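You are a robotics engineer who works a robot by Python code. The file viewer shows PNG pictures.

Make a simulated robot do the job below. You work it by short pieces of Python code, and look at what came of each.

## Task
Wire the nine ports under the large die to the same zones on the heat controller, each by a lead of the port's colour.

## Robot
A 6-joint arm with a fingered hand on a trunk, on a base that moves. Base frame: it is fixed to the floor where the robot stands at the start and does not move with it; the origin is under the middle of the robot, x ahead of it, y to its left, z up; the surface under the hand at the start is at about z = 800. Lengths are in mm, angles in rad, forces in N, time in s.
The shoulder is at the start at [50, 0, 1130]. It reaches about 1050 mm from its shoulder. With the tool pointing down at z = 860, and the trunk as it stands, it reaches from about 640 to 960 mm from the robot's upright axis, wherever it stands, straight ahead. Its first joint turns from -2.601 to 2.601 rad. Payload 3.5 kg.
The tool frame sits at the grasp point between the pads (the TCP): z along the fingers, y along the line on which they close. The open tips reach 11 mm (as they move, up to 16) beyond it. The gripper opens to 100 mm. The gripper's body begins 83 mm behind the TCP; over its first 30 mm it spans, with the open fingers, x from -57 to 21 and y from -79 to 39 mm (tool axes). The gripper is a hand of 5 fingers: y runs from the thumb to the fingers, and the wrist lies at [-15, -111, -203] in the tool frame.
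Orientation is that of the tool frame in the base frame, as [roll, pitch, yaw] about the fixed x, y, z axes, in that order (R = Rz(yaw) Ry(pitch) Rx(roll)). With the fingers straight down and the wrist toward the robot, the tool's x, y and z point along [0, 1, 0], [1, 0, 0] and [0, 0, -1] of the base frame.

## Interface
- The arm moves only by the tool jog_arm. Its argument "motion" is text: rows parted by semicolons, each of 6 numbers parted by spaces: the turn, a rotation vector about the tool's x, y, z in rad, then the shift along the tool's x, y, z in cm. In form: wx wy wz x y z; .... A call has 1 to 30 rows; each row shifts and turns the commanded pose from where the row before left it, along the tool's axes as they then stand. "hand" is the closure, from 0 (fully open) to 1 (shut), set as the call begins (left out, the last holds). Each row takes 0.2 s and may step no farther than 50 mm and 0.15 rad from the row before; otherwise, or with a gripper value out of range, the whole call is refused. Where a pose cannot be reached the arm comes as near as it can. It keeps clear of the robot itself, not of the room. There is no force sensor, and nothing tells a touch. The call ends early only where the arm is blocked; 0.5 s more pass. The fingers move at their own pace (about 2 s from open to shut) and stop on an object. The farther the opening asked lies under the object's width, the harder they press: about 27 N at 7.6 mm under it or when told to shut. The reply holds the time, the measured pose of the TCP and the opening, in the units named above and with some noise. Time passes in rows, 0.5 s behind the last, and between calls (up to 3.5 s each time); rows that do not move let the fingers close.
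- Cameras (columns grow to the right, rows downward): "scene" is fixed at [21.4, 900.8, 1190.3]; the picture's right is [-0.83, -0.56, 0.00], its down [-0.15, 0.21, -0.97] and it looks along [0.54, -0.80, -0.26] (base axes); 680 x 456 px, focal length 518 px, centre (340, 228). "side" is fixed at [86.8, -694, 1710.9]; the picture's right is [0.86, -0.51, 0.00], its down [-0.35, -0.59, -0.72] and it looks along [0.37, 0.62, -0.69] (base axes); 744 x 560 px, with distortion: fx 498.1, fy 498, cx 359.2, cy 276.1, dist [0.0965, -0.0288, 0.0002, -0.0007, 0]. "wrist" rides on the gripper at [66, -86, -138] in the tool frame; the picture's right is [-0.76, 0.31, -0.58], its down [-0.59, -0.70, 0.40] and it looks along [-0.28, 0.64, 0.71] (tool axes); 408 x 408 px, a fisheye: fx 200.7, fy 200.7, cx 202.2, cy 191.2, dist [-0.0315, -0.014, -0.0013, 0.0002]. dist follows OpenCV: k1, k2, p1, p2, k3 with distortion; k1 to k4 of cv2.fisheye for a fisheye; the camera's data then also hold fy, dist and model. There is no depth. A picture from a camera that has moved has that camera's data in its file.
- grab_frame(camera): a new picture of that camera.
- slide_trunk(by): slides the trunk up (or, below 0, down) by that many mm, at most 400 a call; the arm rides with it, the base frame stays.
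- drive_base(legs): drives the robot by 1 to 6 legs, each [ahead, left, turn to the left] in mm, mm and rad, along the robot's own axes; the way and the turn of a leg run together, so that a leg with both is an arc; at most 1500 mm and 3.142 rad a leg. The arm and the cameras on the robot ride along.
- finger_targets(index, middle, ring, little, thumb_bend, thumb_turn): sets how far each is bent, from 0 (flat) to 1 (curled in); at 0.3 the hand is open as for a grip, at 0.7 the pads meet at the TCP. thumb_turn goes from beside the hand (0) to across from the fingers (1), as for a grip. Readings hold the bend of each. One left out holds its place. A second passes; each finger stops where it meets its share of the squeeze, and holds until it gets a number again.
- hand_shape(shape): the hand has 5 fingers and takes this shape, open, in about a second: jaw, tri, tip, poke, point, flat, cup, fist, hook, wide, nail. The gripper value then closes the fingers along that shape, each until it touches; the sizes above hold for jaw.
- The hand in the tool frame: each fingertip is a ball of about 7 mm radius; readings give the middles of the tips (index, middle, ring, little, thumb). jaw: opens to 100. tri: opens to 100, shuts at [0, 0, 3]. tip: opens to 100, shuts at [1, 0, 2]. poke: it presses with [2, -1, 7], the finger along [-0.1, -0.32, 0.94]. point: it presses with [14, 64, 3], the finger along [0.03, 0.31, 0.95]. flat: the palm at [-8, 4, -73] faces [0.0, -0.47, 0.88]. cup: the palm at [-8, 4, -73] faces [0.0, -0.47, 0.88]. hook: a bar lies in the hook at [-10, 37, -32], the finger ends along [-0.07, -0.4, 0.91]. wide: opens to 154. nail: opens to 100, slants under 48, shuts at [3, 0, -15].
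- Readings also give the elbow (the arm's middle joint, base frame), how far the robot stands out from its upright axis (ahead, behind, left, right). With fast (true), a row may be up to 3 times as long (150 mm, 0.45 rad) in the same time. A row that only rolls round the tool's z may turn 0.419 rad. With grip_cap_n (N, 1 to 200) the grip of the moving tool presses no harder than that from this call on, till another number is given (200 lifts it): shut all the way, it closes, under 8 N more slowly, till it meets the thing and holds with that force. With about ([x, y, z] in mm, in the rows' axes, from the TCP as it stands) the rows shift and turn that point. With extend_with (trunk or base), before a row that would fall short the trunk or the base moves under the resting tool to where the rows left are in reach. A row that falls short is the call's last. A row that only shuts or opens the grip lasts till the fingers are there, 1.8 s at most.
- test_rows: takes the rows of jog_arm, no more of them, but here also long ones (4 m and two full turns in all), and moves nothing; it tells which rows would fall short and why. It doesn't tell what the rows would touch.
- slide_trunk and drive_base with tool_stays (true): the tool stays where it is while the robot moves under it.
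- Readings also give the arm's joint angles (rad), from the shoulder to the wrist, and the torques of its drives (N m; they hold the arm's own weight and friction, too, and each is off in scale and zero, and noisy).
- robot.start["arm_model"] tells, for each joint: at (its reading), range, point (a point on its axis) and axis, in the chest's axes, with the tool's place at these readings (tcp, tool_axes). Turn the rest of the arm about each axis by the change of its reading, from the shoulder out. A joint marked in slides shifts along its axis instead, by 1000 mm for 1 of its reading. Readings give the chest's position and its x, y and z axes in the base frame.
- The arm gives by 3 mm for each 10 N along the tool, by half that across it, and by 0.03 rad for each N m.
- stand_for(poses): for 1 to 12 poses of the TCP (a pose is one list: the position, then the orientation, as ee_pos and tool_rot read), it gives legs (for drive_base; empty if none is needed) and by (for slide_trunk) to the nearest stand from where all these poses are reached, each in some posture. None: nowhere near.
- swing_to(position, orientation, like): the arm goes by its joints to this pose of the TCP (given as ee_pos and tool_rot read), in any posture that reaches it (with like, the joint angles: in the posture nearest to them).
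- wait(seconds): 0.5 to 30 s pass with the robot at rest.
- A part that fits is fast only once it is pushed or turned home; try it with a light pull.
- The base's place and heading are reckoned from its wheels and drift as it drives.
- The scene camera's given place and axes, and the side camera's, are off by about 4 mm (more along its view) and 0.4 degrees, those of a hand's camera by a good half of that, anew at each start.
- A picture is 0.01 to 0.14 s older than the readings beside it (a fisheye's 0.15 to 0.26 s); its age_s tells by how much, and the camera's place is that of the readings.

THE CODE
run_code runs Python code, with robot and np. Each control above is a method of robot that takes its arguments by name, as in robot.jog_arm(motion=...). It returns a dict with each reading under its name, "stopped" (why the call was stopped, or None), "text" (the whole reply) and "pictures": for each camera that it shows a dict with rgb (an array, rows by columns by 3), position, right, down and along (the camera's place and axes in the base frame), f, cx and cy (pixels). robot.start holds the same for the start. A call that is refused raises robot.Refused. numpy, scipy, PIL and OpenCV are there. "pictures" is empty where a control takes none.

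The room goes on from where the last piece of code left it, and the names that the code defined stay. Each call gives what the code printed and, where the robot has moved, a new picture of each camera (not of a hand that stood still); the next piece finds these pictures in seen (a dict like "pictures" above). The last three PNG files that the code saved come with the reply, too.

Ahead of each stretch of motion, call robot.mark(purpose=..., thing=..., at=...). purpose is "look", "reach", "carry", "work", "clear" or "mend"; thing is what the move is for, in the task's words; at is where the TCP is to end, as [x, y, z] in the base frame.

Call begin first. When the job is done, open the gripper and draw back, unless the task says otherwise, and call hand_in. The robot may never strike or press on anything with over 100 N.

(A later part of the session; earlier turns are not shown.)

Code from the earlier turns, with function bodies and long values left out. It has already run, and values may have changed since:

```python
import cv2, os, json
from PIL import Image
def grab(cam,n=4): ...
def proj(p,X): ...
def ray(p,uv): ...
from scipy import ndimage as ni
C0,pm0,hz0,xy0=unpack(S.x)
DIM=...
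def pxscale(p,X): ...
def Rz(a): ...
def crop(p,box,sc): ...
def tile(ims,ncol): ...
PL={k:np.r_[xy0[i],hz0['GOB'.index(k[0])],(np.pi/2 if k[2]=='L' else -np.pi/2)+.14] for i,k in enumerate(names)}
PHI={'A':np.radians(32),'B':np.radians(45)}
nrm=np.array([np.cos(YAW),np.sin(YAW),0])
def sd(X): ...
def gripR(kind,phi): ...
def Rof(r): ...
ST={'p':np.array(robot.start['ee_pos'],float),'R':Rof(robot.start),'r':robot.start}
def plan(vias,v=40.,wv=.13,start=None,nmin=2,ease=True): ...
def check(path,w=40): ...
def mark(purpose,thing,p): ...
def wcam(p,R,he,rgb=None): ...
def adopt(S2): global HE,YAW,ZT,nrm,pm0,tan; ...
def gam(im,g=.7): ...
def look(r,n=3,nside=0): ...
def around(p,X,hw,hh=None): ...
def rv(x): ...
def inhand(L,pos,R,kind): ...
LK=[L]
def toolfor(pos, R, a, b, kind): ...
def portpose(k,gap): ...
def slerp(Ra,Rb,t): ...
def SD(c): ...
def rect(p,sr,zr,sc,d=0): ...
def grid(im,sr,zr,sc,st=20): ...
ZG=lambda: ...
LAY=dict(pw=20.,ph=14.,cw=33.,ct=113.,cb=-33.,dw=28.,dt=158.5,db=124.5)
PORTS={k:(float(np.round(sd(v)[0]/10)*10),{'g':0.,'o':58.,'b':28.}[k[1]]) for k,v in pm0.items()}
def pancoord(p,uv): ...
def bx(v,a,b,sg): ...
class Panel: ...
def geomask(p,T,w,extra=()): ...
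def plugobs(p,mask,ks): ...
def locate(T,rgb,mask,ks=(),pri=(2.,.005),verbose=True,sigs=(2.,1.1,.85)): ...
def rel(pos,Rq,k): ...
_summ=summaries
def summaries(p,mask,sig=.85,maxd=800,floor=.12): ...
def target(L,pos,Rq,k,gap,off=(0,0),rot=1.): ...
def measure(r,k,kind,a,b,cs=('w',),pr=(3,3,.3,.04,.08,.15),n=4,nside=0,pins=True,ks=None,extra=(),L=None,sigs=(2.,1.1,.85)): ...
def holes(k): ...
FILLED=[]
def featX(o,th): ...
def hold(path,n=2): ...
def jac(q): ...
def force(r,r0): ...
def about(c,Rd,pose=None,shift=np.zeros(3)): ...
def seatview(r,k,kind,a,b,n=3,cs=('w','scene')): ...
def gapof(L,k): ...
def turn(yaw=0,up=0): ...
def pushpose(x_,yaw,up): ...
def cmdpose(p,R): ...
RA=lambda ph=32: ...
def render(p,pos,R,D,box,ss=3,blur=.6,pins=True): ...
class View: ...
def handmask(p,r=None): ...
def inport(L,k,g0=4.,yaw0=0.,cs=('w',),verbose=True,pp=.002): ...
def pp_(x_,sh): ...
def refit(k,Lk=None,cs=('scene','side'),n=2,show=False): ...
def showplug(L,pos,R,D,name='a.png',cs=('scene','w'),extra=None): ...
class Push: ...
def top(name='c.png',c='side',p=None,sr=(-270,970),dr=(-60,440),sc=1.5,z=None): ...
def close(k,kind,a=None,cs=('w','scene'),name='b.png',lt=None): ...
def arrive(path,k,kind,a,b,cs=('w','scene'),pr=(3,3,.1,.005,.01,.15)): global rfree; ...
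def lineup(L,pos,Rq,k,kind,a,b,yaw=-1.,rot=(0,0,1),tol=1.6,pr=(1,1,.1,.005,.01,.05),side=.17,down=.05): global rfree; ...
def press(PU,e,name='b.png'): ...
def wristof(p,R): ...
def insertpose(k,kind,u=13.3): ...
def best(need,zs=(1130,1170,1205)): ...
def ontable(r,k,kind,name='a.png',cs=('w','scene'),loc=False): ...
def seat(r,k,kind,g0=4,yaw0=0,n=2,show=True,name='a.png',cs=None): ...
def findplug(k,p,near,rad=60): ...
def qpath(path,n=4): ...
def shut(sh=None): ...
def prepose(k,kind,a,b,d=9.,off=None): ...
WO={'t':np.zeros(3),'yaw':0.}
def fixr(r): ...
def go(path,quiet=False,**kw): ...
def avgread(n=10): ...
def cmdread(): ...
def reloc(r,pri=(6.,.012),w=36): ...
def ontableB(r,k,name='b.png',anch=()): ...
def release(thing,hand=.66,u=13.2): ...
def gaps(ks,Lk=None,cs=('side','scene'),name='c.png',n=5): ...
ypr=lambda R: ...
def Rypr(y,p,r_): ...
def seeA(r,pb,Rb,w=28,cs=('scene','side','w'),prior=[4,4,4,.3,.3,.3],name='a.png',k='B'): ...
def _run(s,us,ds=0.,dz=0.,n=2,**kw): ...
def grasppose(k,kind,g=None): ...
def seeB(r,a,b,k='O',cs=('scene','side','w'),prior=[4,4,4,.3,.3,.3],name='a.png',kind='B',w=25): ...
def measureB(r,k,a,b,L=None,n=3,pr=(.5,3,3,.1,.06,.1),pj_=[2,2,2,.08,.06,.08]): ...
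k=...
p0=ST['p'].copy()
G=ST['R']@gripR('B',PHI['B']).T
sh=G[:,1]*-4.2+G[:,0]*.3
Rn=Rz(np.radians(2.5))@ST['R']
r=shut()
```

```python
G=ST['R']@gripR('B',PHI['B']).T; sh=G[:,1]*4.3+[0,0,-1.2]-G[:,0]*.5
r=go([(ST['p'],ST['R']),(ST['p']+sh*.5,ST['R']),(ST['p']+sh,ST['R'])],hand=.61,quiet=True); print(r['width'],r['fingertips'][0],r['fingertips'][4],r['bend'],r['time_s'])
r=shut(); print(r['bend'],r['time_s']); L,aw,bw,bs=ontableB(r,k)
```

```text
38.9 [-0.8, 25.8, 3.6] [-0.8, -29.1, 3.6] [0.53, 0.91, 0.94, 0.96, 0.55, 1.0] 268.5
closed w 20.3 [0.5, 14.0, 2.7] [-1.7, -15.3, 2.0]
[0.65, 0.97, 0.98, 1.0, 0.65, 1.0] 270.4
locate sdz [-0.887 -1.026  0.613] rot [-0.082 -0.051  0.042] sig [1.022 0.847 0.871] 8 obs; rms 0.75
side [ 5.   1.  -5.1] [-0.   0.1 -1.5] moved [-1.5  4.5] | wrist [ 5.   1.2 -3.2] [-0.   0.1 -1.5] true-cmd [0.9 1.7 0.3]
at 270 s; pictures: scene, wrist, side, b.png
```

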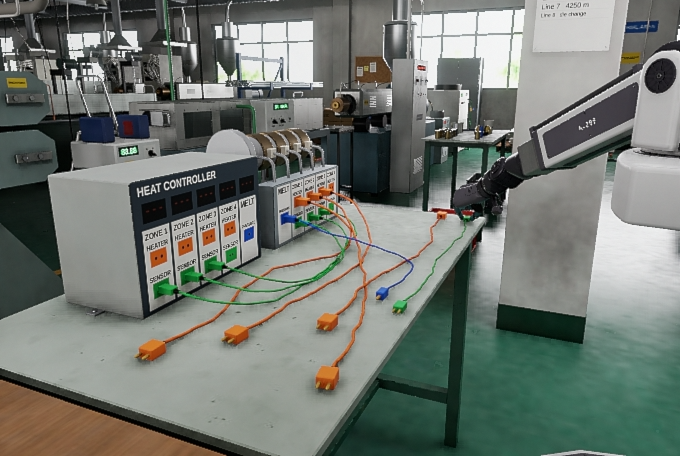

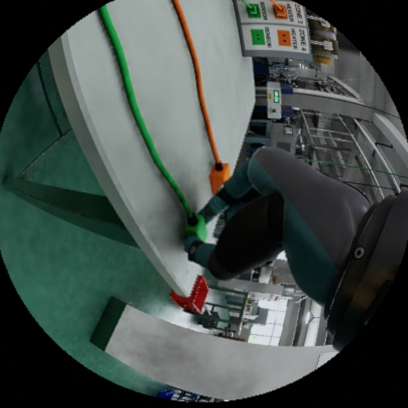

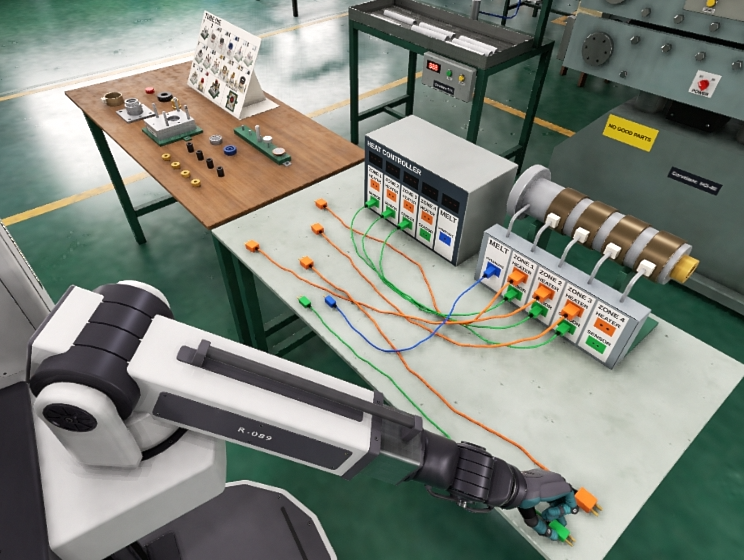

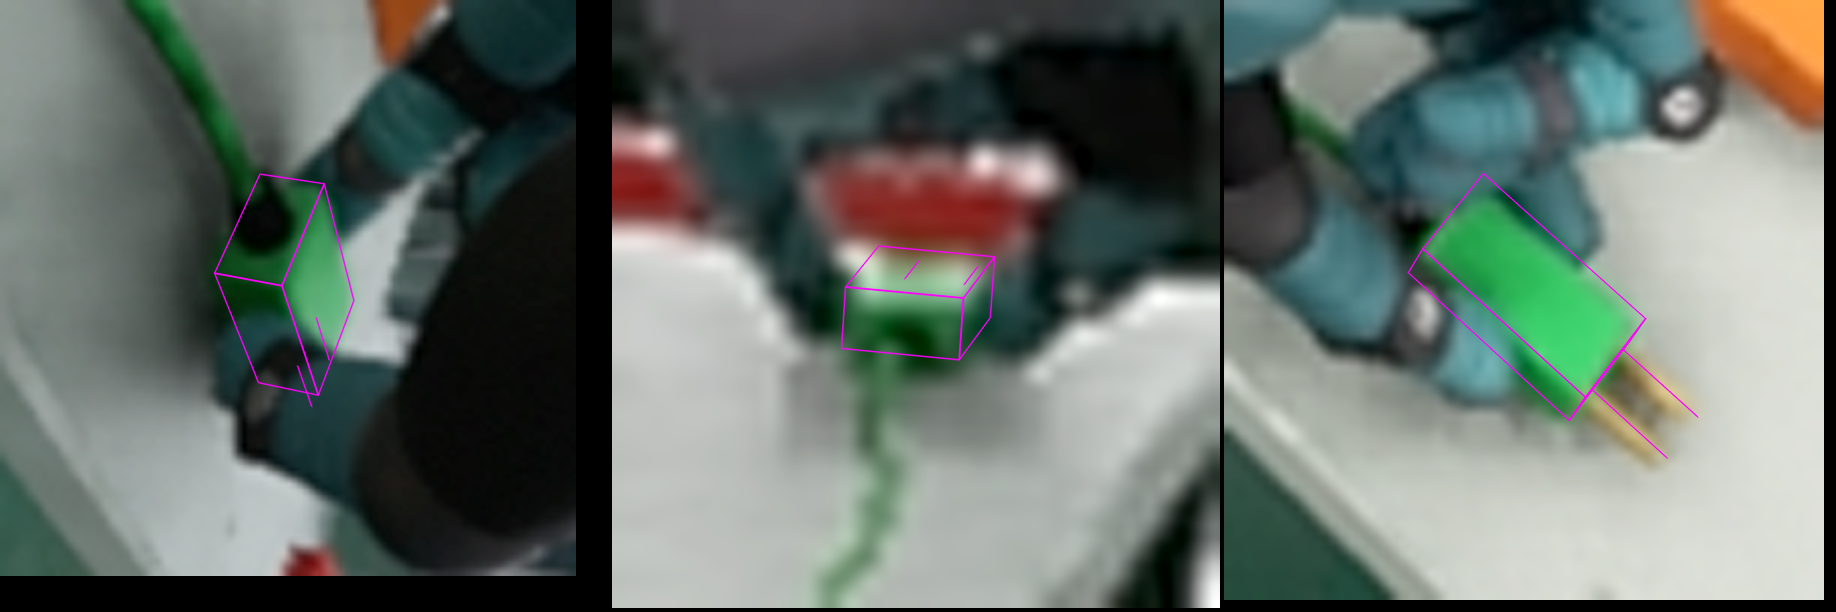

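```python
aw=np.array([5.,.8,-3.4]); bw=np.radians([0,0,-.5]); BM=np.array([36.,-10,0])
pe,Re=prepose('Dg4','B',aw,bw,d=12.,off=np.array([1.,1.2,-1.5])); pm_=pe-BM; c0=sd(ST['p']); c1=sd(pm_)
vias=[(ST['p']+[0,0,22]+nrm*5,ST['R']),(SD([800,250,850]),slerp(ST['R'],Re,.5)),(pm_-nrm*25,Re),(pm_,Re)]
path=plan(vias,v=34); print([int(np.linalg.norm(wristof(*t_)-[25,-191,1206])) for t_ in path]); ok=check(path,18)
if ok:
    mark('carry','green lead plug to die zone 4',pe); r=go(path,quiet=True); print(r['width'],r['fingertips'][0],r['fingertips'][4])
    Wn=grab('wrist',2); Image.fromarray(tile([gam(crop(p_,(165,195,245,285),8),.6) for p_ in (L['w'],Wn)],2)).save('a.png')
```

```text
[525, 529, 535, 543, 554, 566, 582, 600, 618, 637, 657, 680, 709, 740, 759, 767]
16 rows; clearance {'table': (16.8, 4, 0)} every row is in reach
11.0 [1.2, 13.6, 3.2] [2.4, -16.2, 3.2]
at 274 s; pictures: scene, wrist, side, a.png
```

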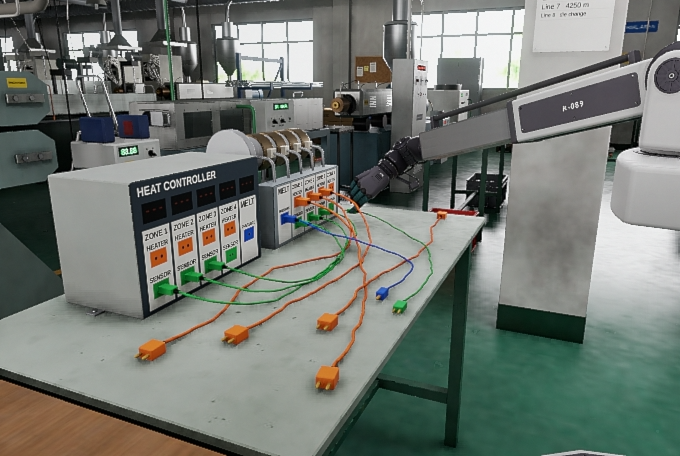

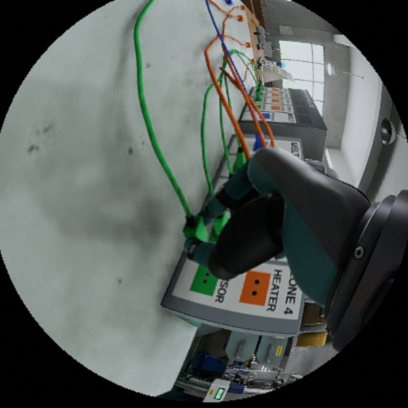

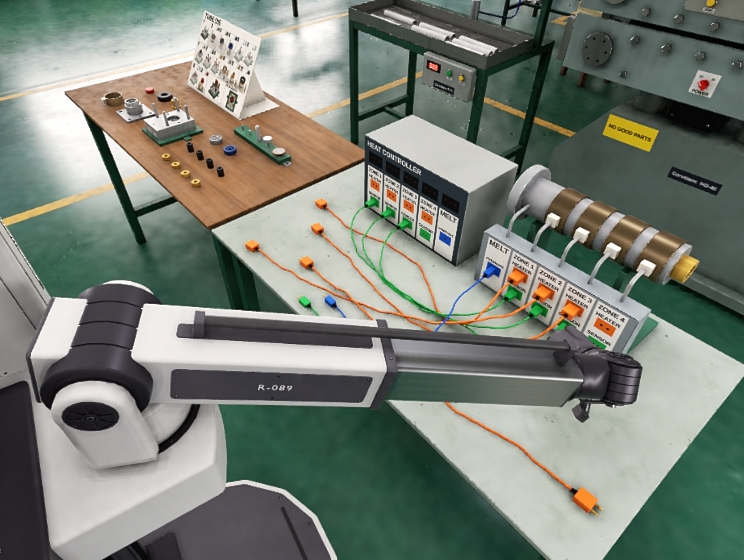

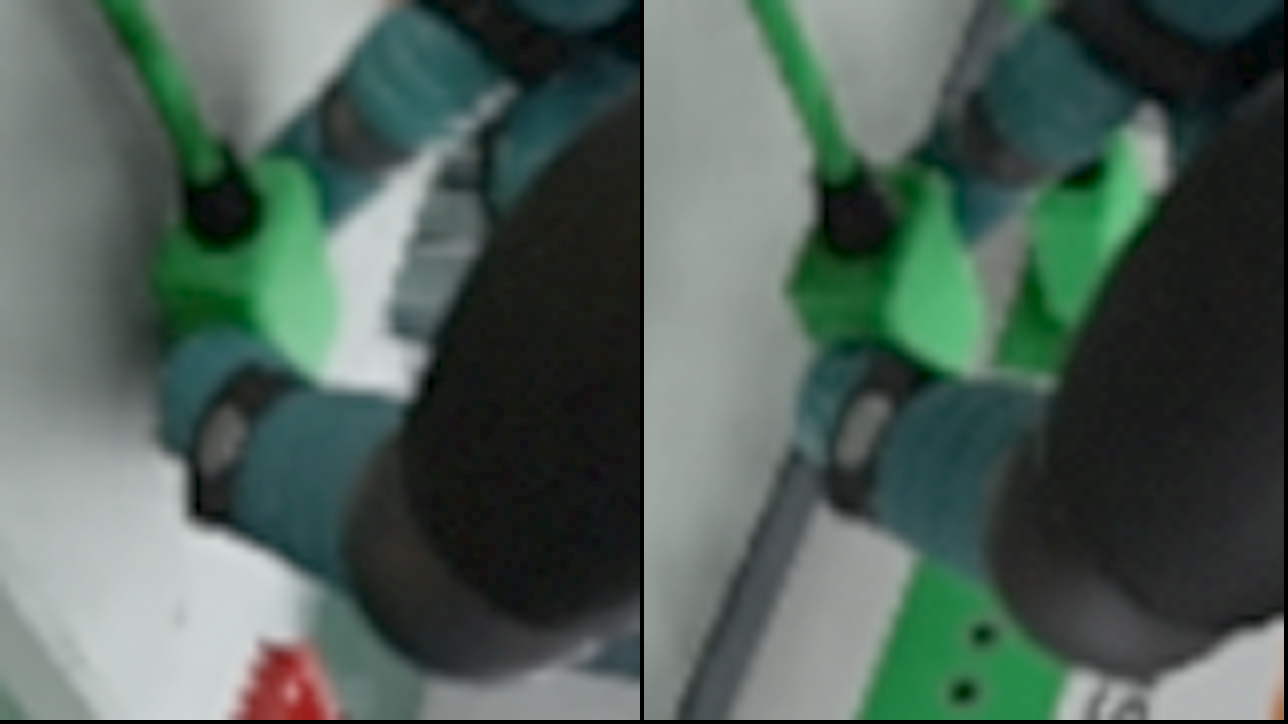

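```python
r=robot.drive_base(legs=[[38,-10,0]]); print(r['stopped'],r['robot x, y, heading'],r['chest position'],r['fingertips'][0],r['fingertips'][4])
po,Ro=cmdread(); ST['p'],ST['R']=po+WO['t'],Ro; r=fixr(r); ST['r']=r; rfree=r; print(sd(ST['p'])-sd(pe),ypr(Ro@gripR('B',PHI['B']).T),np.array(r['ee_pos'])-ST['p'])
aw=np.array([4.6,-.3,-4.]); L,pos,Rq=measureB(r,'Dg4',aw,np.radians([2,0,-1.5]),n=5,pr=(.4,3,3,.04,.04,.03),pj_=[.6,2,2,.03,.04,.03])
```

```text
None [12.5, -197.7, -0.005] [9.8, -199.6, 1207.7] [1.2, 13.6, 3.2] [-0.1, -16.0, 3.2]
[-0.273 -1.922 -1.523] [ 0.4  0.  -0.2] [-0.8  0.8  0.2]
locate sdz [ 1.27   0.638 -1.399] rot [-0.227  0.05  -0.095] sig [1.063 0.673 0.294] 4 obs; rms 0.46
in hand [ 4.6  -1.81 -3.11] [ 1.7  0.1 -1.8] sig [0.39 0.45 0.29 0.02 0.01 0.02]
pin tip ds 4.37 d 12.96 dz -1.05; roll/pitch/yaw [ 1.1  0.2 -1.3]
joint: pin tip ds 3.28 d 9.99 dz -1.67; roll/pitch/yaw [ 0.7 -0.7 -2.7] [ 3.   1.8 -1.1] [0.54 0.4  0.25 0.02 0.01 0.02]
joint in hand [ 7.6 -0.1 -4.2] [ 1.3 -0.9 -3.2] true-cmd [-1.205 -0.563 -1.199]
at 275 s; pictures: scene, wrist, side, a.png
```

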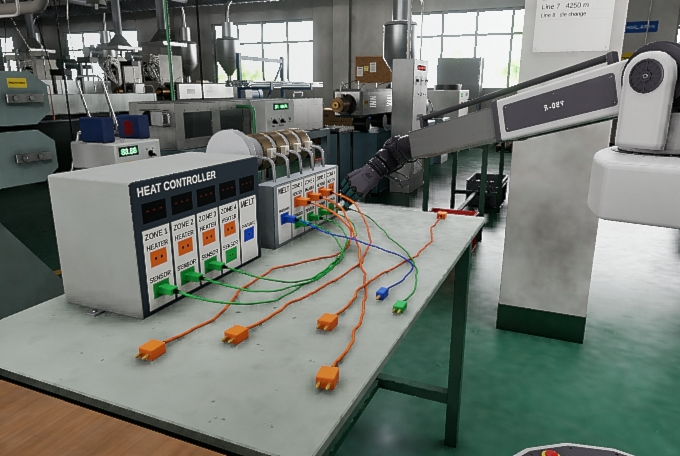

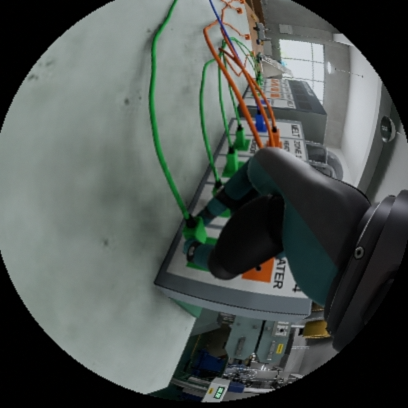

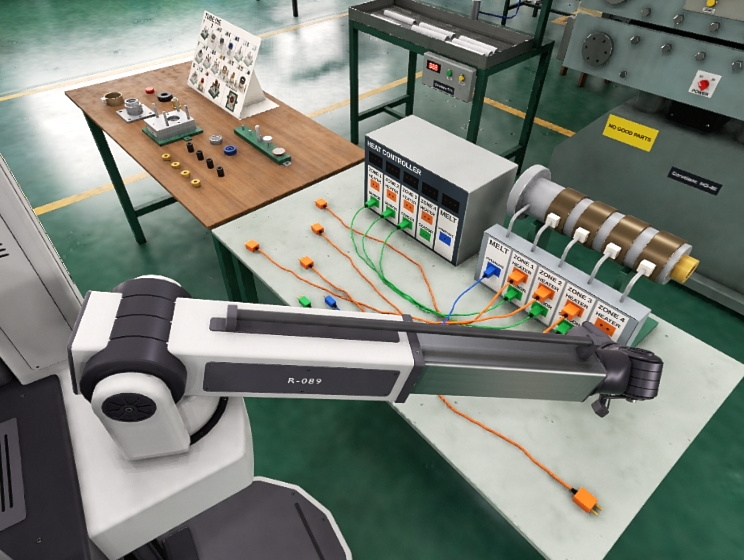

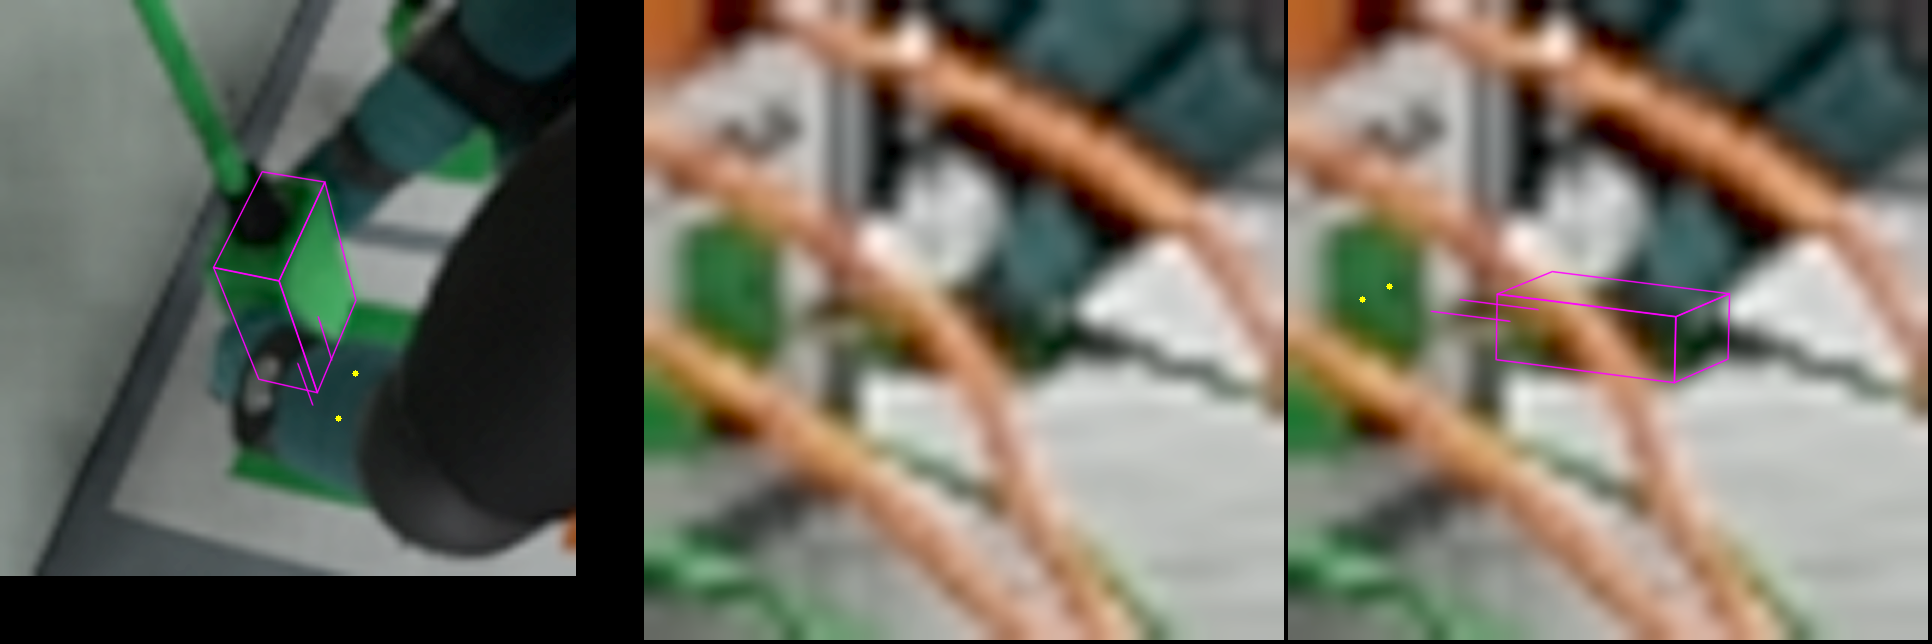

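```python
im=cv2.resize(gam(L['w']['rgb'][40:360,120:350],.7),None,fx=4,fy=4,interpolation=cv2.INTER_CUBIC); mk=cv2.resize(L['mk'][40:360,120:350].astype(np.uint8),None,fx=4,fy=4,interpolation=cv2.INTER_NEAREST)>0
im2=im.copy(); im2[~mk]=(im2[~mk]*.4).astype(np.uint8)
for o in L['ob']: cv2.circle(im2,tuple(int(v) for v in (o['uv']-[120,40])*4),4,(255,0,0),1)
Image.fromarray(tile([im,im2],2)).save('a.png')
```

```text
at 275 s; pictures: a.png
```

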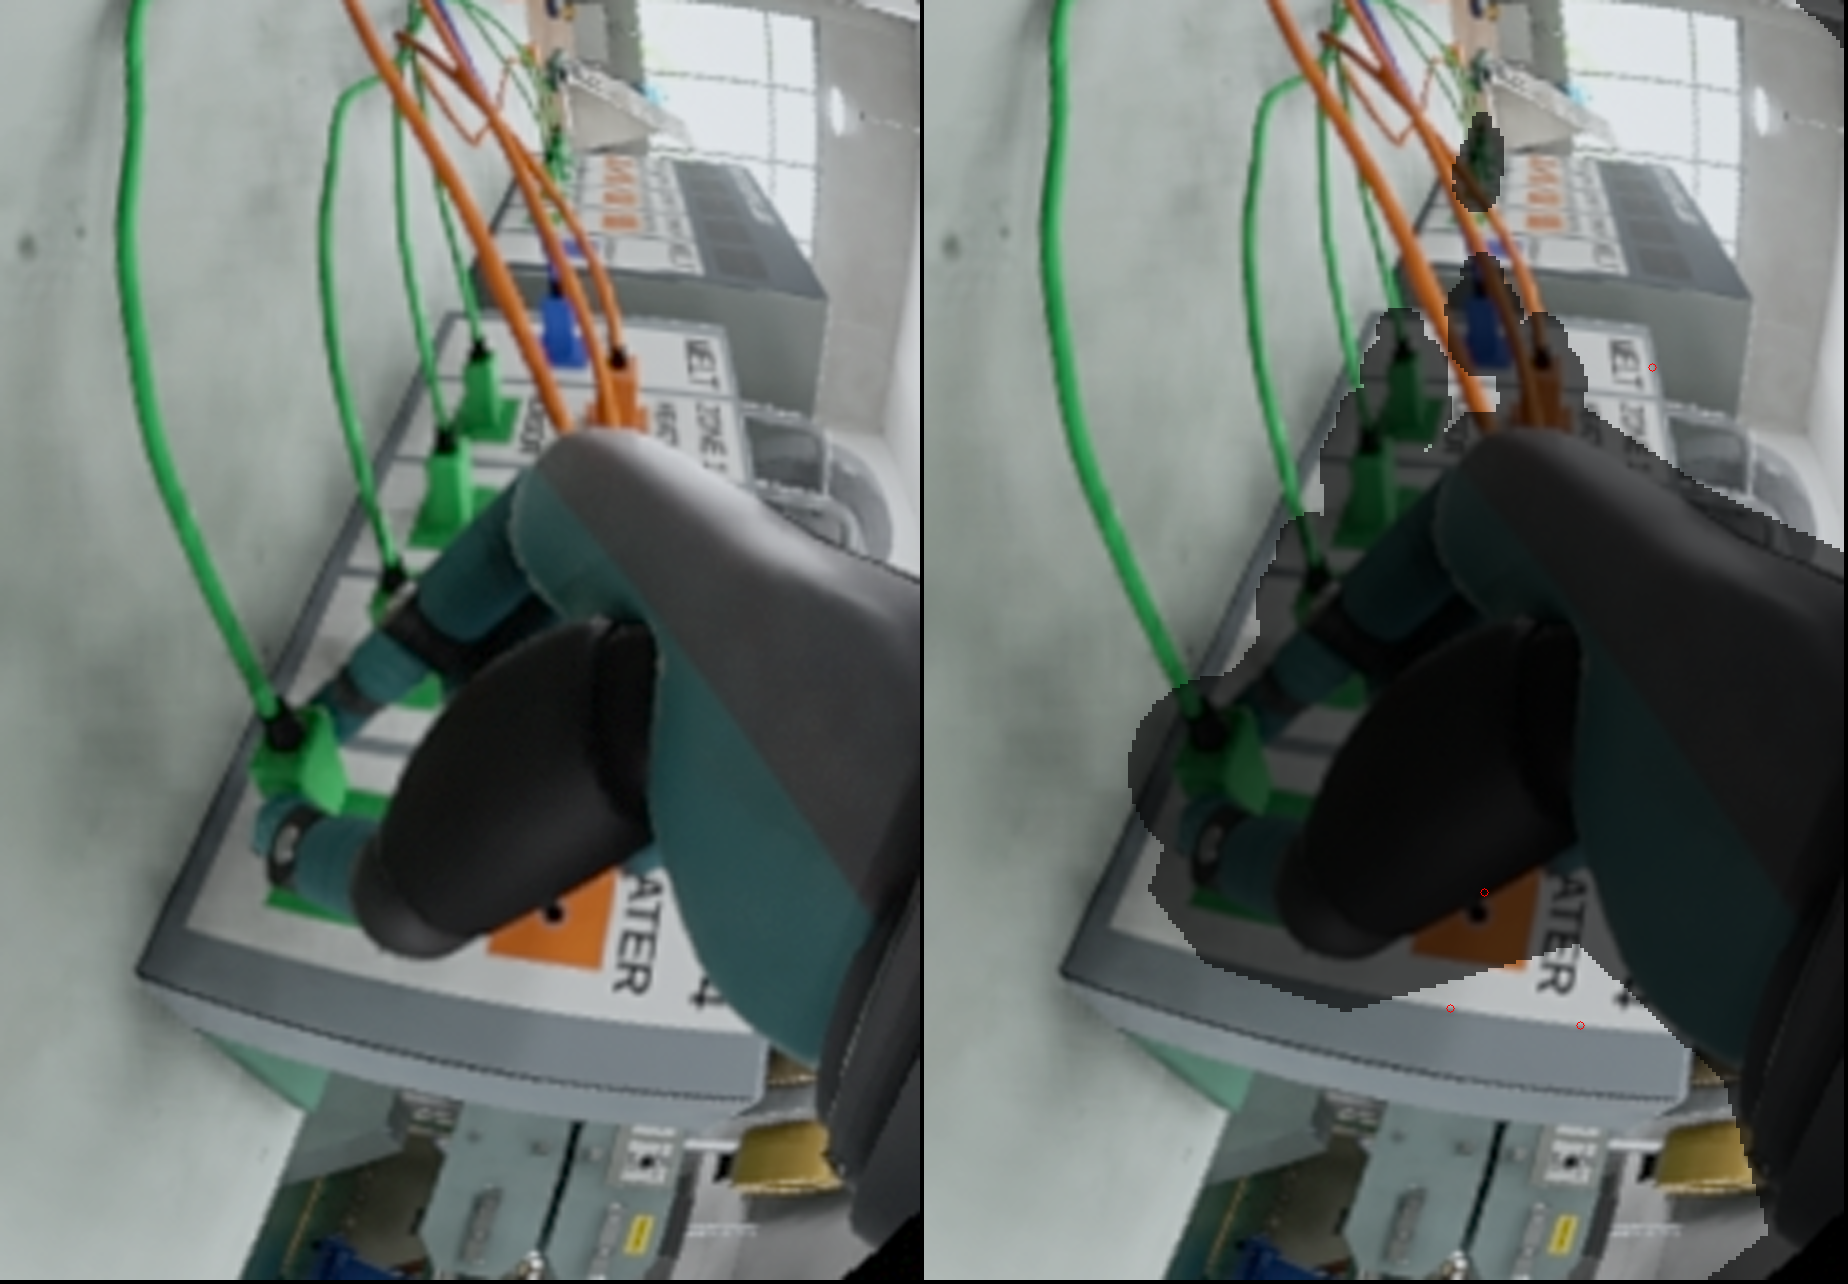

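```python
geomask0=geomask
def geomask(p,T,w,extra=()):
    if w>12: return geomask0(p,T,w,extra)
    H,W=p['rgb'].shape[:2]; yy,xx=np.mgrid[:H,:W]; uv=np.stack([xx+.5,yy+.5],-1); m=np.hypot(xx+.5-p['cx'],yy+.5-p['cy'])<203
    poly=np.array([(180,250),(182,238),(192,214),(212,194),(247,157),(258,146),(283,147),(315,166),(365,189),(408,187),(408,360),(335,360),(322,306),(299,295),(283,260),(240,279),(222,284),(205,274),(186,265)],np.int32)
    hm=np.zeros((H,W),np.uint8); cv2.fillPoly(hm,[poly],1)
    for j in FILLED:
        D=DIM[j[1].upper()]; c,R=portpose(j,0)
        P_=np.array([[a_*(D['L']/2+1),b_*(D['W']/2+.7),c_*(D['H']/2+.7)] for a_ in(-1,1) for b_ in(-1,1) for c_ in(-1,1)]+[[-D['L']/2-12,b_*4,c_*4] for b_ in(-1,1) for c_ in(-1,1)])
        q=proj(p,c+P_@R.T)
        if np.isfinite(q).all() and abs(q).max()<700: cv2.fillConvexPoly(hm,cv2.convexHull(np.round(q-.5).astype(np.int32)),1)
    Sx,Z,t=pancoord(p,uv); inp=np.zeros((H,W),bool); gs=np.hypot(*np.gradient(Sx)); gz=np.hypot(*np.gradient(Z))
    for k_,(ps,pz) in PORTS.items(): inp|=(abs(Sx-ps)<LAY['pw']+2+2*gs)&(abs(Z-pz)<LAY['ph']+2+2*gz)&(t>0)
    f=p['rgb'].astype(int); sat=(f.max(-1)-f.min(-1))>45
    bad=ni.binary_dilation(hm>0,iterations=3)|ni.binary_dilation(sat&~inp,iterations=2)
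    d=ray(p,uv)
    for X,rad in extra:
        if rad in (19,10): continue
        v=X-p['position']; n=np.linalg.norm(v); m&=(d@v/n)<np.cos(np.arcsin(min((rad-2)/n,1)))
    return m&~bad
F0=list(FILLED)
for l in [l for l in LK if l.get('k') in ('Dg2','Dg3','Do2','Do3','Db0') and 'mk' in l][::2]:
    FILLED[:]=F0[:F0.index(l['k'])]; r_=l['r']; Te=(np.array(r_['ee_pos']),Rof(r_))
    T2,ob=locate(Te,l['w']['rgb'],geomask(wcam(*Te,HE,l['w']['rgb']),Te,10,[(l['plug'][0],22)]),(),verbose=False); print(l['k'],len(l['ob']),len(ob),(sd(T2[0])-sd(l['T'][0])).round(2))
FILLED[:]=F0
L,pos,Rq=measureB(r,'Dg4',aw,np.radians([2,0,-1.5]),L=L,pr=(.4,3,3,.04,.04,.03),pj_=[.6,2,2,.03,.04,.03])
im=cv2.resize(gam(L['w']['rgb'][40:360,120:350],.7),None,fx=4,fy=4,interpolation=cv2.INTER_CUBIC); mk=cv2.resize(L['mk'][40:360,120:350].astype(np.uint8),None,fx=4,fy=4,interpolation=cv2.INTER_NEAREST)>0
im[~mk]=(im[~mk]*.5).astype(np.uint8)
for o in L['ob']: cv2.circle(im,tuple(int(v) for v in (o['uv']-[120,40])*4),4,(255,0,0),1); print(o['kind'],o['par'],o['c'].round(),o['res'].round(1))
Image.fromarray(im).save('b.png')
```

```text
Dg2 16 19 [ 0.01 -0.03  0.01]
Dg3 12 13 [-0.02  0.06 -0.04]
Db0 23 26 [ 0.04 -0.08 -0.03]
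Do2 19 20 [-0.   -0.03  0.02]
Do2 16 16 [-0.01  0.04 -0.04]
Do3 10 12 [ 0.01  0.12 -0.02]
locate sdz [ 0.381 -1.083 -0.896] rot [ 0.015  0.251 -0.15 ] sig [0.868 0.406 0.261] 5 obs; rms 0.66
in hand [ 4.59 -1.79 -3.12] [ 1.7  0.1 -1.8] sig [0.39 0.45 0.29 0.02 0.01 0.02]
pin tip ds 3.47 d 11.25 dz -0.66; roll/pitch/yaw [ 1.4  0.4 -1.4]
joint: pin tip ds 3.01 d 9.57 dz -0.94; roll/pitch/yaw [ 0.9 -0.4 -2.6] [ 1.7  1.1 -0.7] [0.53 0.41 0.25 0.02 0.01 0.02]
joint in hand [ 6.3 -0.7 -3.8] [ 1.2 -0.7 -3. ] true-cmd [ 0.333  0.616 -0.696]
port ('Dg1', 510.0, 0.0) [510.   0.] [ 1.2 -0.4]
port ('Do4', 720.0, 58.0) [720.  58.] [-0.1 -0.2]
card ('D', 440.0) [440. 112.] [-1.5  1.1]
card ('D', 720.0) [752.  50.] [-0.5  0. ]
card ('D', 720.0) [752.  86.] [ 0.1 -0. ]
at 275 s; pictures: a.png, b.png
```

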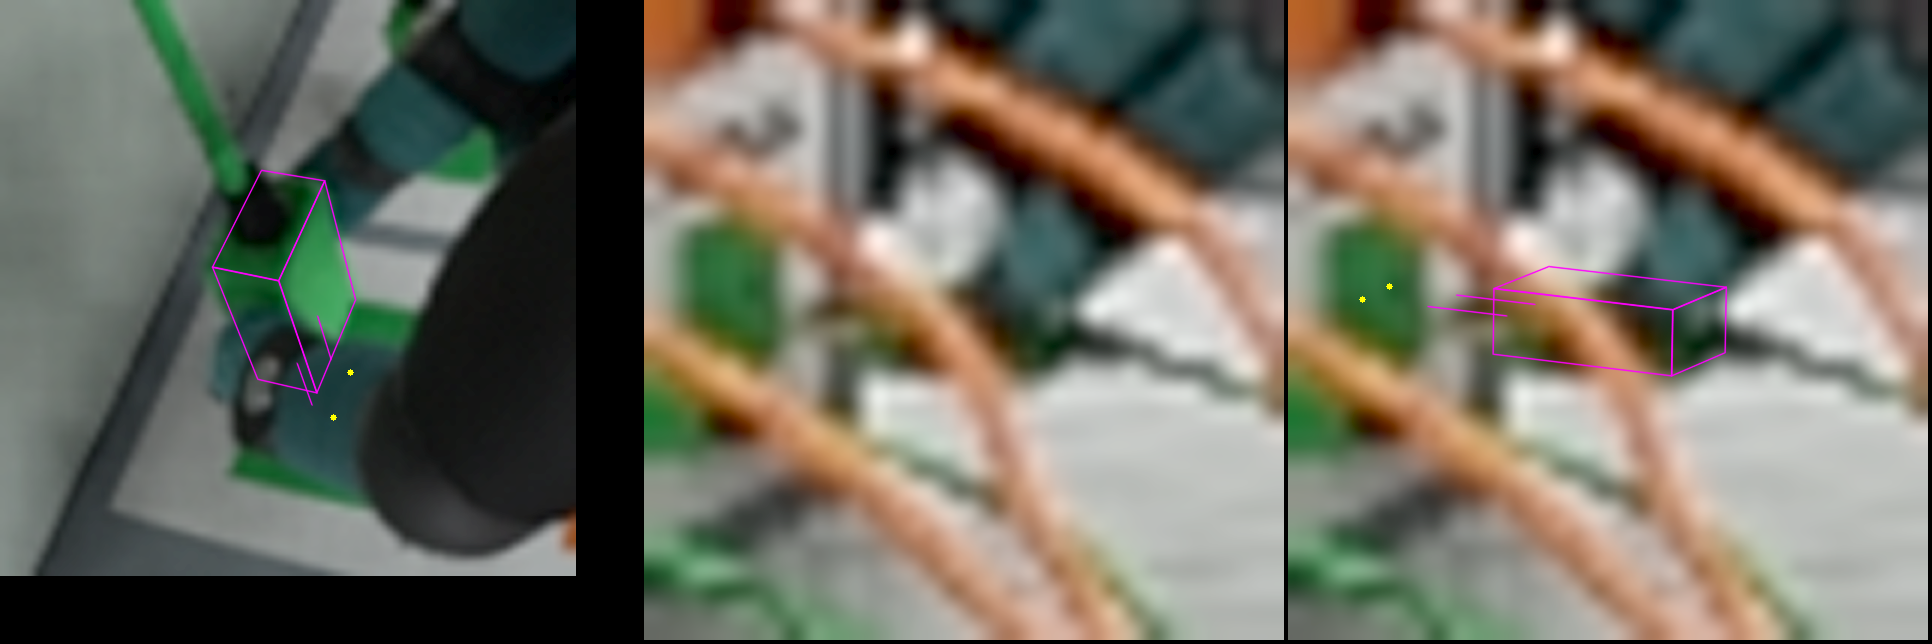

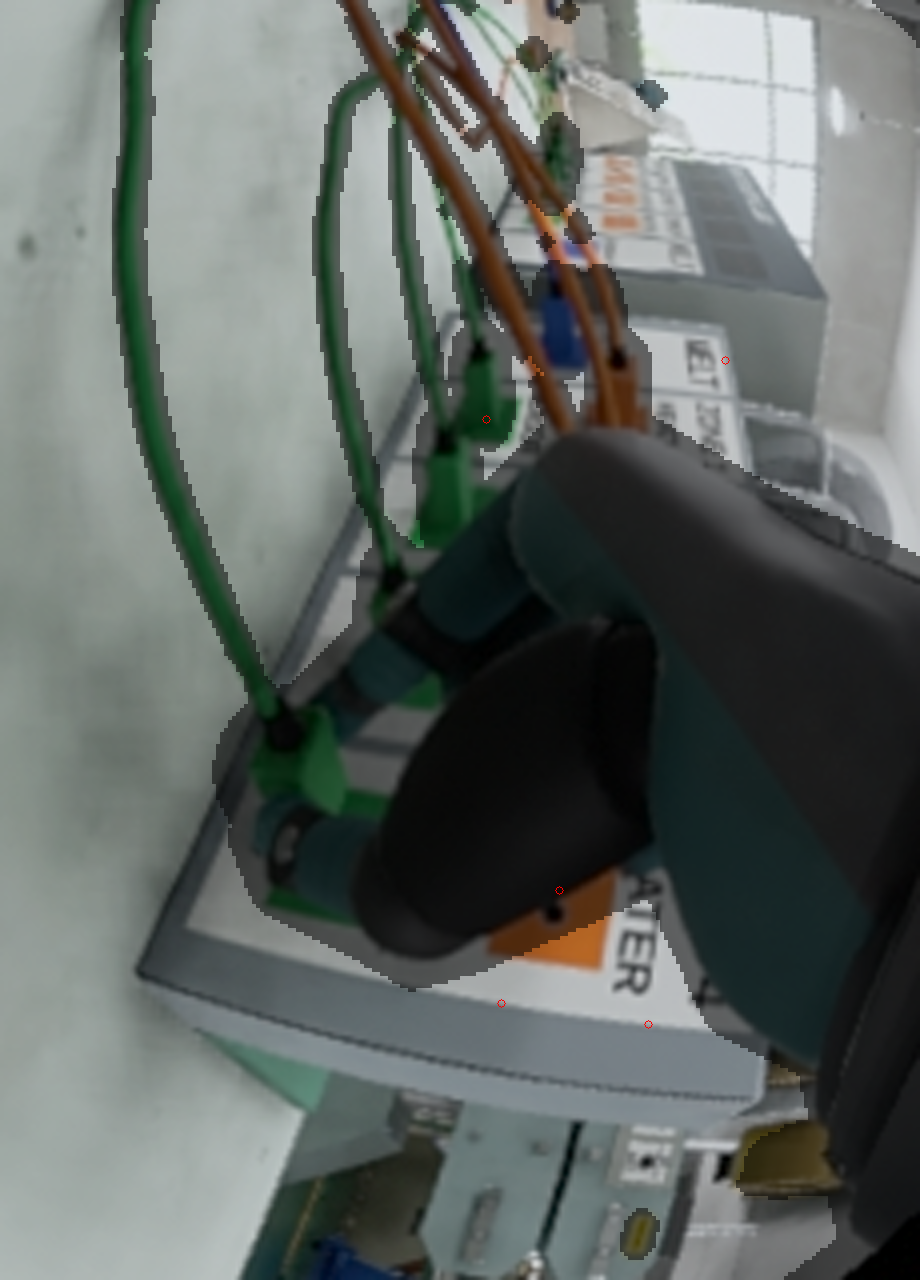

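```python
def bootuv(p,X):
    q=proj(p,X); s_=pxscale(p,X); R_=max(2.2,6.5*s_); H,W=p['rgb'].shape[:2]
    if not(8<q[0]<W-8 and 8<q[1]<H-8): return None
    v=p['rgb'].astype(float).max(-1); yy,xx=np.mgrid[:H,:W]
    for it in range(3):
        m=np.hypot(xx+.5-q[0],yy+.5-q[1])<R_; lo=v[m].min(); w=np.clip(lo+28-v[m],0,None)
        if lo>60: return None
        q=np.array([(w*(xx[m]+.5)).sum(),(w*(yy[m]+.5)).sum()])/w.sum()
    return q
rowsB={}; low={}
for l in LK:
    if 'mk' in l and l.get('kind')=='B' and l.get('k') in ('Dg2','Dg3','Do1','Do2','Do3'):
        FILLED[:]=F0[:F0.index(l['k'])]; p=l['w']
        for j in FILLED:
            if j[0]!='D': continue
            X=pm0[j]-nrm*(DIM[j[1].upper()]['L']+4.5); q=bootuv(p,X); q0=proj(p,X)
            if q is not None and np.linalg.norm(q-q0)<2.5: rowsB.setdefault((j,l['k']),[]).append(q-q0)
        mk=geomask(p,l['T'],10,[(l['plug'][0],22)])
        for o in _summ(p,mk):
            if o['kind']=='card' and o['c'][1]<12: low.setdefault((int(round(o['c'][0]/35)*35),int(o['c'][1]<-27)),[]).append(o['x'])
FILLED[:]=F0
for k_,v in rowsB.items(): print(k_,len(v),np.mean(v,0).round(2),np.std(v,0).round(2))
for k_,v in sorted(low.items()): print(k_,len(v),np.median(v,0).round(2),np.std(v,0).round(2))
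print('now')
for j in ('Dg1','Dg2','Dg3','Db0','Do1'):
    X=pm0[j]-nrm*(DIM[j[1].upper()]['L']+4.5); q=bootuv(L['w'],X); print(j,None if q is None else (q-proj(L['w'],X)).round(2),pxscale(L['w'],X))
for o in _summ(L['w'],L['mk']):
    if o['kind']=='card' and o['c'][1]<12: print(o['c'].round(),o['x'].round(2))
```

```text
('Dg1', 'Dg2') 2 [-0.09  1.09] [0.07 0.01]
('Dg1', 'Dg3') 2 [-0.03  0.69] [0.01 0.04]
('Dg2', 'Dg3') 2 [-0.59  1.51] [0.09 0.15]
('Dg1', 'Do1') 6 [0.25 0.87] [0.09 0.06]
('Dg2', 'Do1') 6 [0.84 0.93] [0.24 0.09]
('Dg3', 'Do1') 6 [ 1.19 -0.12] [0.08 0.09]
('Db0', 'Do1') 6 [-1.26  1.62] [0.14 0.38]
('Dg1', 'Do2') 2 [1.56 0.08] [0.08 0.04]
('Dg2', 'Do2') 3 [-0.06  1.35] [0.04 0.07]
('Dg3', 'Do2') 3 [0.93 0.84] [0.02 0.09]
('Db0', 'Do2') 3 [-1.55  0.9 ] [0.15 0.05]
('Do1', 'Do2') 3 [-0.51  1.81] [0.12 0.08]
('Dg1', 'Do3') 3 [-0.36  0.55] [0.12 0.05]
('Dg3', 'Do3') 3 [-0.06  1.28] [0.02 0.2 ]
('Do1', 'Do3') 3 [-0.76  0.76] [0.26 0.13]
('Do2', 'Do3') 3 [-0.59  1.51] [0.02 0.22]
(280, 1) 5 [ 1.02 -0.56] [3.97 0.04]
(315, 1) 1 [ 4.28 -0.55] [0. 0.]
(420, 0) 7 [-0.52  0.02] [0.43 0.04]
(420, 1) 3 [-1.92 -0.57] [5.32 0.07]
(455, 1) 10 [-0.24 -0.47] [1.95 0.19]
(490, 0) 9 [-0.26  0.  ] [0.08 0.  ]
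(490, 1) 3 [-2.16 -0.9 ] [2.02 0.18]
(525, 1) 11 [ 0.   -0.48] [2.87 0.17]
(560, 0) 12 [-0.23  0.  ] [0.13 0.  ]
(560, 1) 1 [-0.23 -0.53] [0. 0.]
(595, 1) 12 [ 0.   -0.34] [0.02 0.14]
(630, 0) 13 [-0.14  0.  ] [0.05 0.  ]
(630, 1) 6 [-0.   -0.18] [0.  0.1]
(665, 0) 1 [0.14 0.  ] [0. 0.]
(665, 1) 10 [ 0.   -0.15] [0.   0.11]
(700, 0) 7 [-0.17  0.  ] [0.04 0.  ]
(735, 0) 7 [-0.13  0.  ] [0.49 0.  ]
(735, 1) 10 [ 0.   -0.08] [0.   0.12]
now
Dg1 [-0.72  0.68] 0.593793537358851
Dg2 [-0.8  0.7] 0.7194004730608793
Dg3 [-0.95  1.29] 0.8880785952833993
Db0 [-1.28  0.06] 0.5056499156841623
Do1 [-0.52  0.72] 0.6043404866245699
[435. -32.] [-1.3  -2.05]
[515. -32.] [ 7.84 -1.31]
[583. -32.] [-3.15 -0.81]
[734. -32.] [-0.   -0.24]
[752.  -7.] [-0.1  0. ]
at 275 s; pictures: none, as the robot has not moved
```

```python
def summaries(p,mask,sig=.85,maxd=800,floor=.12):
    out=[]
    for o in _summ(p,mask,sig,maxd,floor):
        if o['kind']=='card' and o['c'][1]<12:
            if not LOWOK or o['c'][0]<400: continue
            o['c']=o['c']+([0,np.interp(o['c'][0],[520,735],[-.5,-.08])] if o['c'][1]<-27 else [-.18,0]); o['Wh']=o['Wh']*.7
        out.append(o)
    return out
def plugobs(p,mask,ks):
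    out=[]
    if LOWOK:
        for j in FILLED:
            if j[0]!='D' or j[1]=='b': continue
            X=pm0[j]-nrm*(DIM[j[1].upper()]['L']+2.3); q=bootuv(p,X)
            if q is not None and np.linalg.norm(q-proj(p,X))<2.5: out.append(dict(kind='boot',par=j,c=np.zeros(2),X=X,uv=q,Wh=np.diag([1/.6,1/.35])))
    return out
LOWOK=True
for l in [l for l in LK if l.get('k') in ('Dg2','Dg3','Do2','Do3') and 'mk' in l][::2]:
    FILLED[:]=F0[:F0.index(l['k'])]; r_=l['r']; Te=(np.array(r_['ee_pos']),Rof(r_))
    T2,ob=locate(Te,l['w']['rgb'],geomask(wcam(*Te,HE,l['w']['rgb']),Te,10,[(l['plug'][0],22)]),(),verbose=False); print(l['k'],len(l['ob']),len(ob),(sd(T2[0])-sd(l['T'][0])).round(2),[(o['par'],o['res'].round(1).tolist()) for o in ob if o['kind']=='boot'])
FILLED[:]=F0
L,pos,Rq=measureB(r,'Dg4',aw,np.radians([2,0,-1.5]),L=L,pr=(.4,3,3,.04,.04,.03),pj_=[.6,2,2,.03,.04,.03])
for o in L['ob']: print(o['kind'],o['par'],o['c'].round(),o['res'].round(1))
```

```text
Dg2 16 26 [0.01 0.02 0.03] [('Dg1', [0.5, 0.8])]
Dg3 12 22 [-0.03  0.12 -0.01] [('Dg1', [0.3, 1.9]), ('Dg2', [1.2, -0.4])]
Do2 19 34 [-0.02  0.   -0.01] [('Dg1', [-1.6, 3.5]), ('Dg2', [1.4, -0.5]), ('Dg3', [0.5, -0.0]), ('Do1', [1.6, -1.3])]
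Do2 16 28 [-0.01  0.03 -0.01] [('Dg2', [1.7, 0.1]), ('Dg3', [0.8, 0.6]), ('Do1', [1.4, -0.5])]
Do3 10 23 [-0.02 -0.03  0.03] [('Dg1', [1.1, 2.0]), ('Dg3', [1.6, -0.1]), ('Do1', [1.5, 1.3]), ('Do2', [1.6, -0.1])]
locate sdz [ 0.06  -1.454 -0.796] rot [ 0.086  0.325 -0.282] sig [0.436 0.248 0.234] 14 obs; rms 0.8
in hand [ 4.6  -1.79 -3.12] [ 1.7  0.1 -1.8] sig [0.39 0.45 0.29 0.02 0.01 0.02]
pin tip ds 3.22 d 10.89 dz -0.60; roll/pitch/yaw [ 1.5  0.5 -1.5]
joint: pin tip ds 2.95 d 9.49 dz -0.79; roll/pitch/yaw [ 1.  -0.3 -2.8] [ 1.4  0.9 -0.6] [0.53 0.41 0.25 0.02 0.01 0.02]
joint in hand [ 6.  -0.9 -3.7] [ 1.2 -0.6 -3. ] true-cmd [ 0.642  0.997 -0.596]
port ('Dg1', 510.0, 0.0) [510.   0.] [-0.1 -2.6]
port ('Do4', 720.0, 58.0) [720.  58.] [-0.2 -0.5]
card ('D', 440.0) [440. 112.] [-1.2  0.7]
card ('D', 440.0) [431. -32.] [0.8 1.5]
card ('D', 510.0) [515. -33.] [0.2 1.1]
card ('D', 580.0) [584. -32.] [-0.2  0.1]
card ('D', 720.0) [734. -32.] [-0.1 -0. ]
card ('D', 720.0) [752.  -7.] [-0.3  0. ]
card ('D', 720.0) [752.  50.] [-0.8  0. ]
card ('D', 720.0) [752.  86.] [ 0.1 -0. ]
boot Dg1 [0. 0.] [0.9 0.3]
boot Dg2 [0. 0.] [1.1 0.9]
boot Dg3 [0. 0.] [ 1.5 -0.1]
boot Do1 [0. 0.] [0.5 0. ]
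at 275 s; pictures: a.png
```

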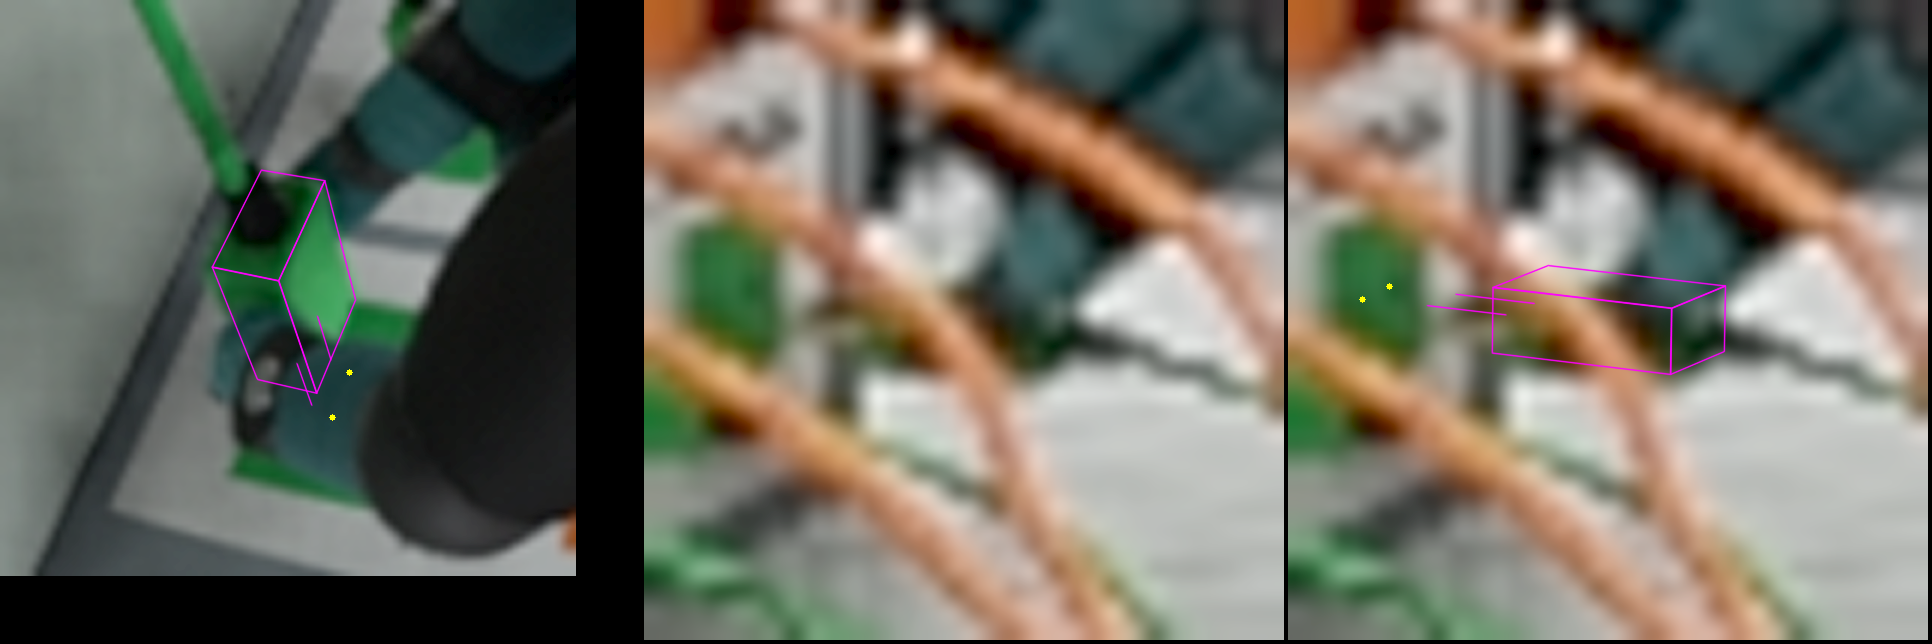

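```python
PU=Push(L,*L['plug'],'Dg4','B',side=.14,rot=(.5,0,.7),off=(.7,0)); mark('work','green lead plug into die zone 4',PU.at(13.3)[0]); aw,bw=L['ab']; aw=aw+[.4,0,0]
check([PU.at(-7),PU.at(-3),PU.at(25)],18)
r=go(hold([PU.at(-7),PU.at(-3)]),quiet=True); rfree=r; print(r['fingertips'][0],r['fingertips'][4])
L,pos,Rq=measureB(r,'Dg4',aw,bw,n=5,pr=(.3,3,3,.04,.04,.03),pj_=[.3,2,2,.03,.04,.03])
```

```text
3 rows; clearance {'diebox': (-2.2, 10, 2), 'die': (52.8, 10, 2), 'cond': (38.0, 17, 2), 'table': (33.5, 4, 2)} every row is in reach
[1.2, 13.6, 3.2] [-0.1, -16.0, 3.2]
locate sdz [-1.431 -1.081 -0.477] rot [-0.013  0.375 -0.096] sig [0.394 0.254 0.206] 14 obs; rms 0.74
in hand [ 5.04 -0.95 -3.42] [ 0.5 -0.7 -2.7] sig [0.3  0.45 0.28 0.02 0.02 0.02]
pin tip ds 0.76 d 0.45 dz -0.74; roll/pitch/yaw [-0.3 -0.2 -1.3]
joint: pin tip ds 1.48 d -1.25 dz 0.00; roll/pitch/yaw [-4.1 -2.9 -5.7] [ 1.8  1.4 -0.7] [0.41 0.38 0.23 0.02 0.01 0.02]
joint in hand [ 6.9  0.4 -4. ] [-3.3 -3.3 -7.1] true-cmd [ 2.835  0.886 -1.35 ]
at 276 s; pictures: scene, wrist, side, a.png
```

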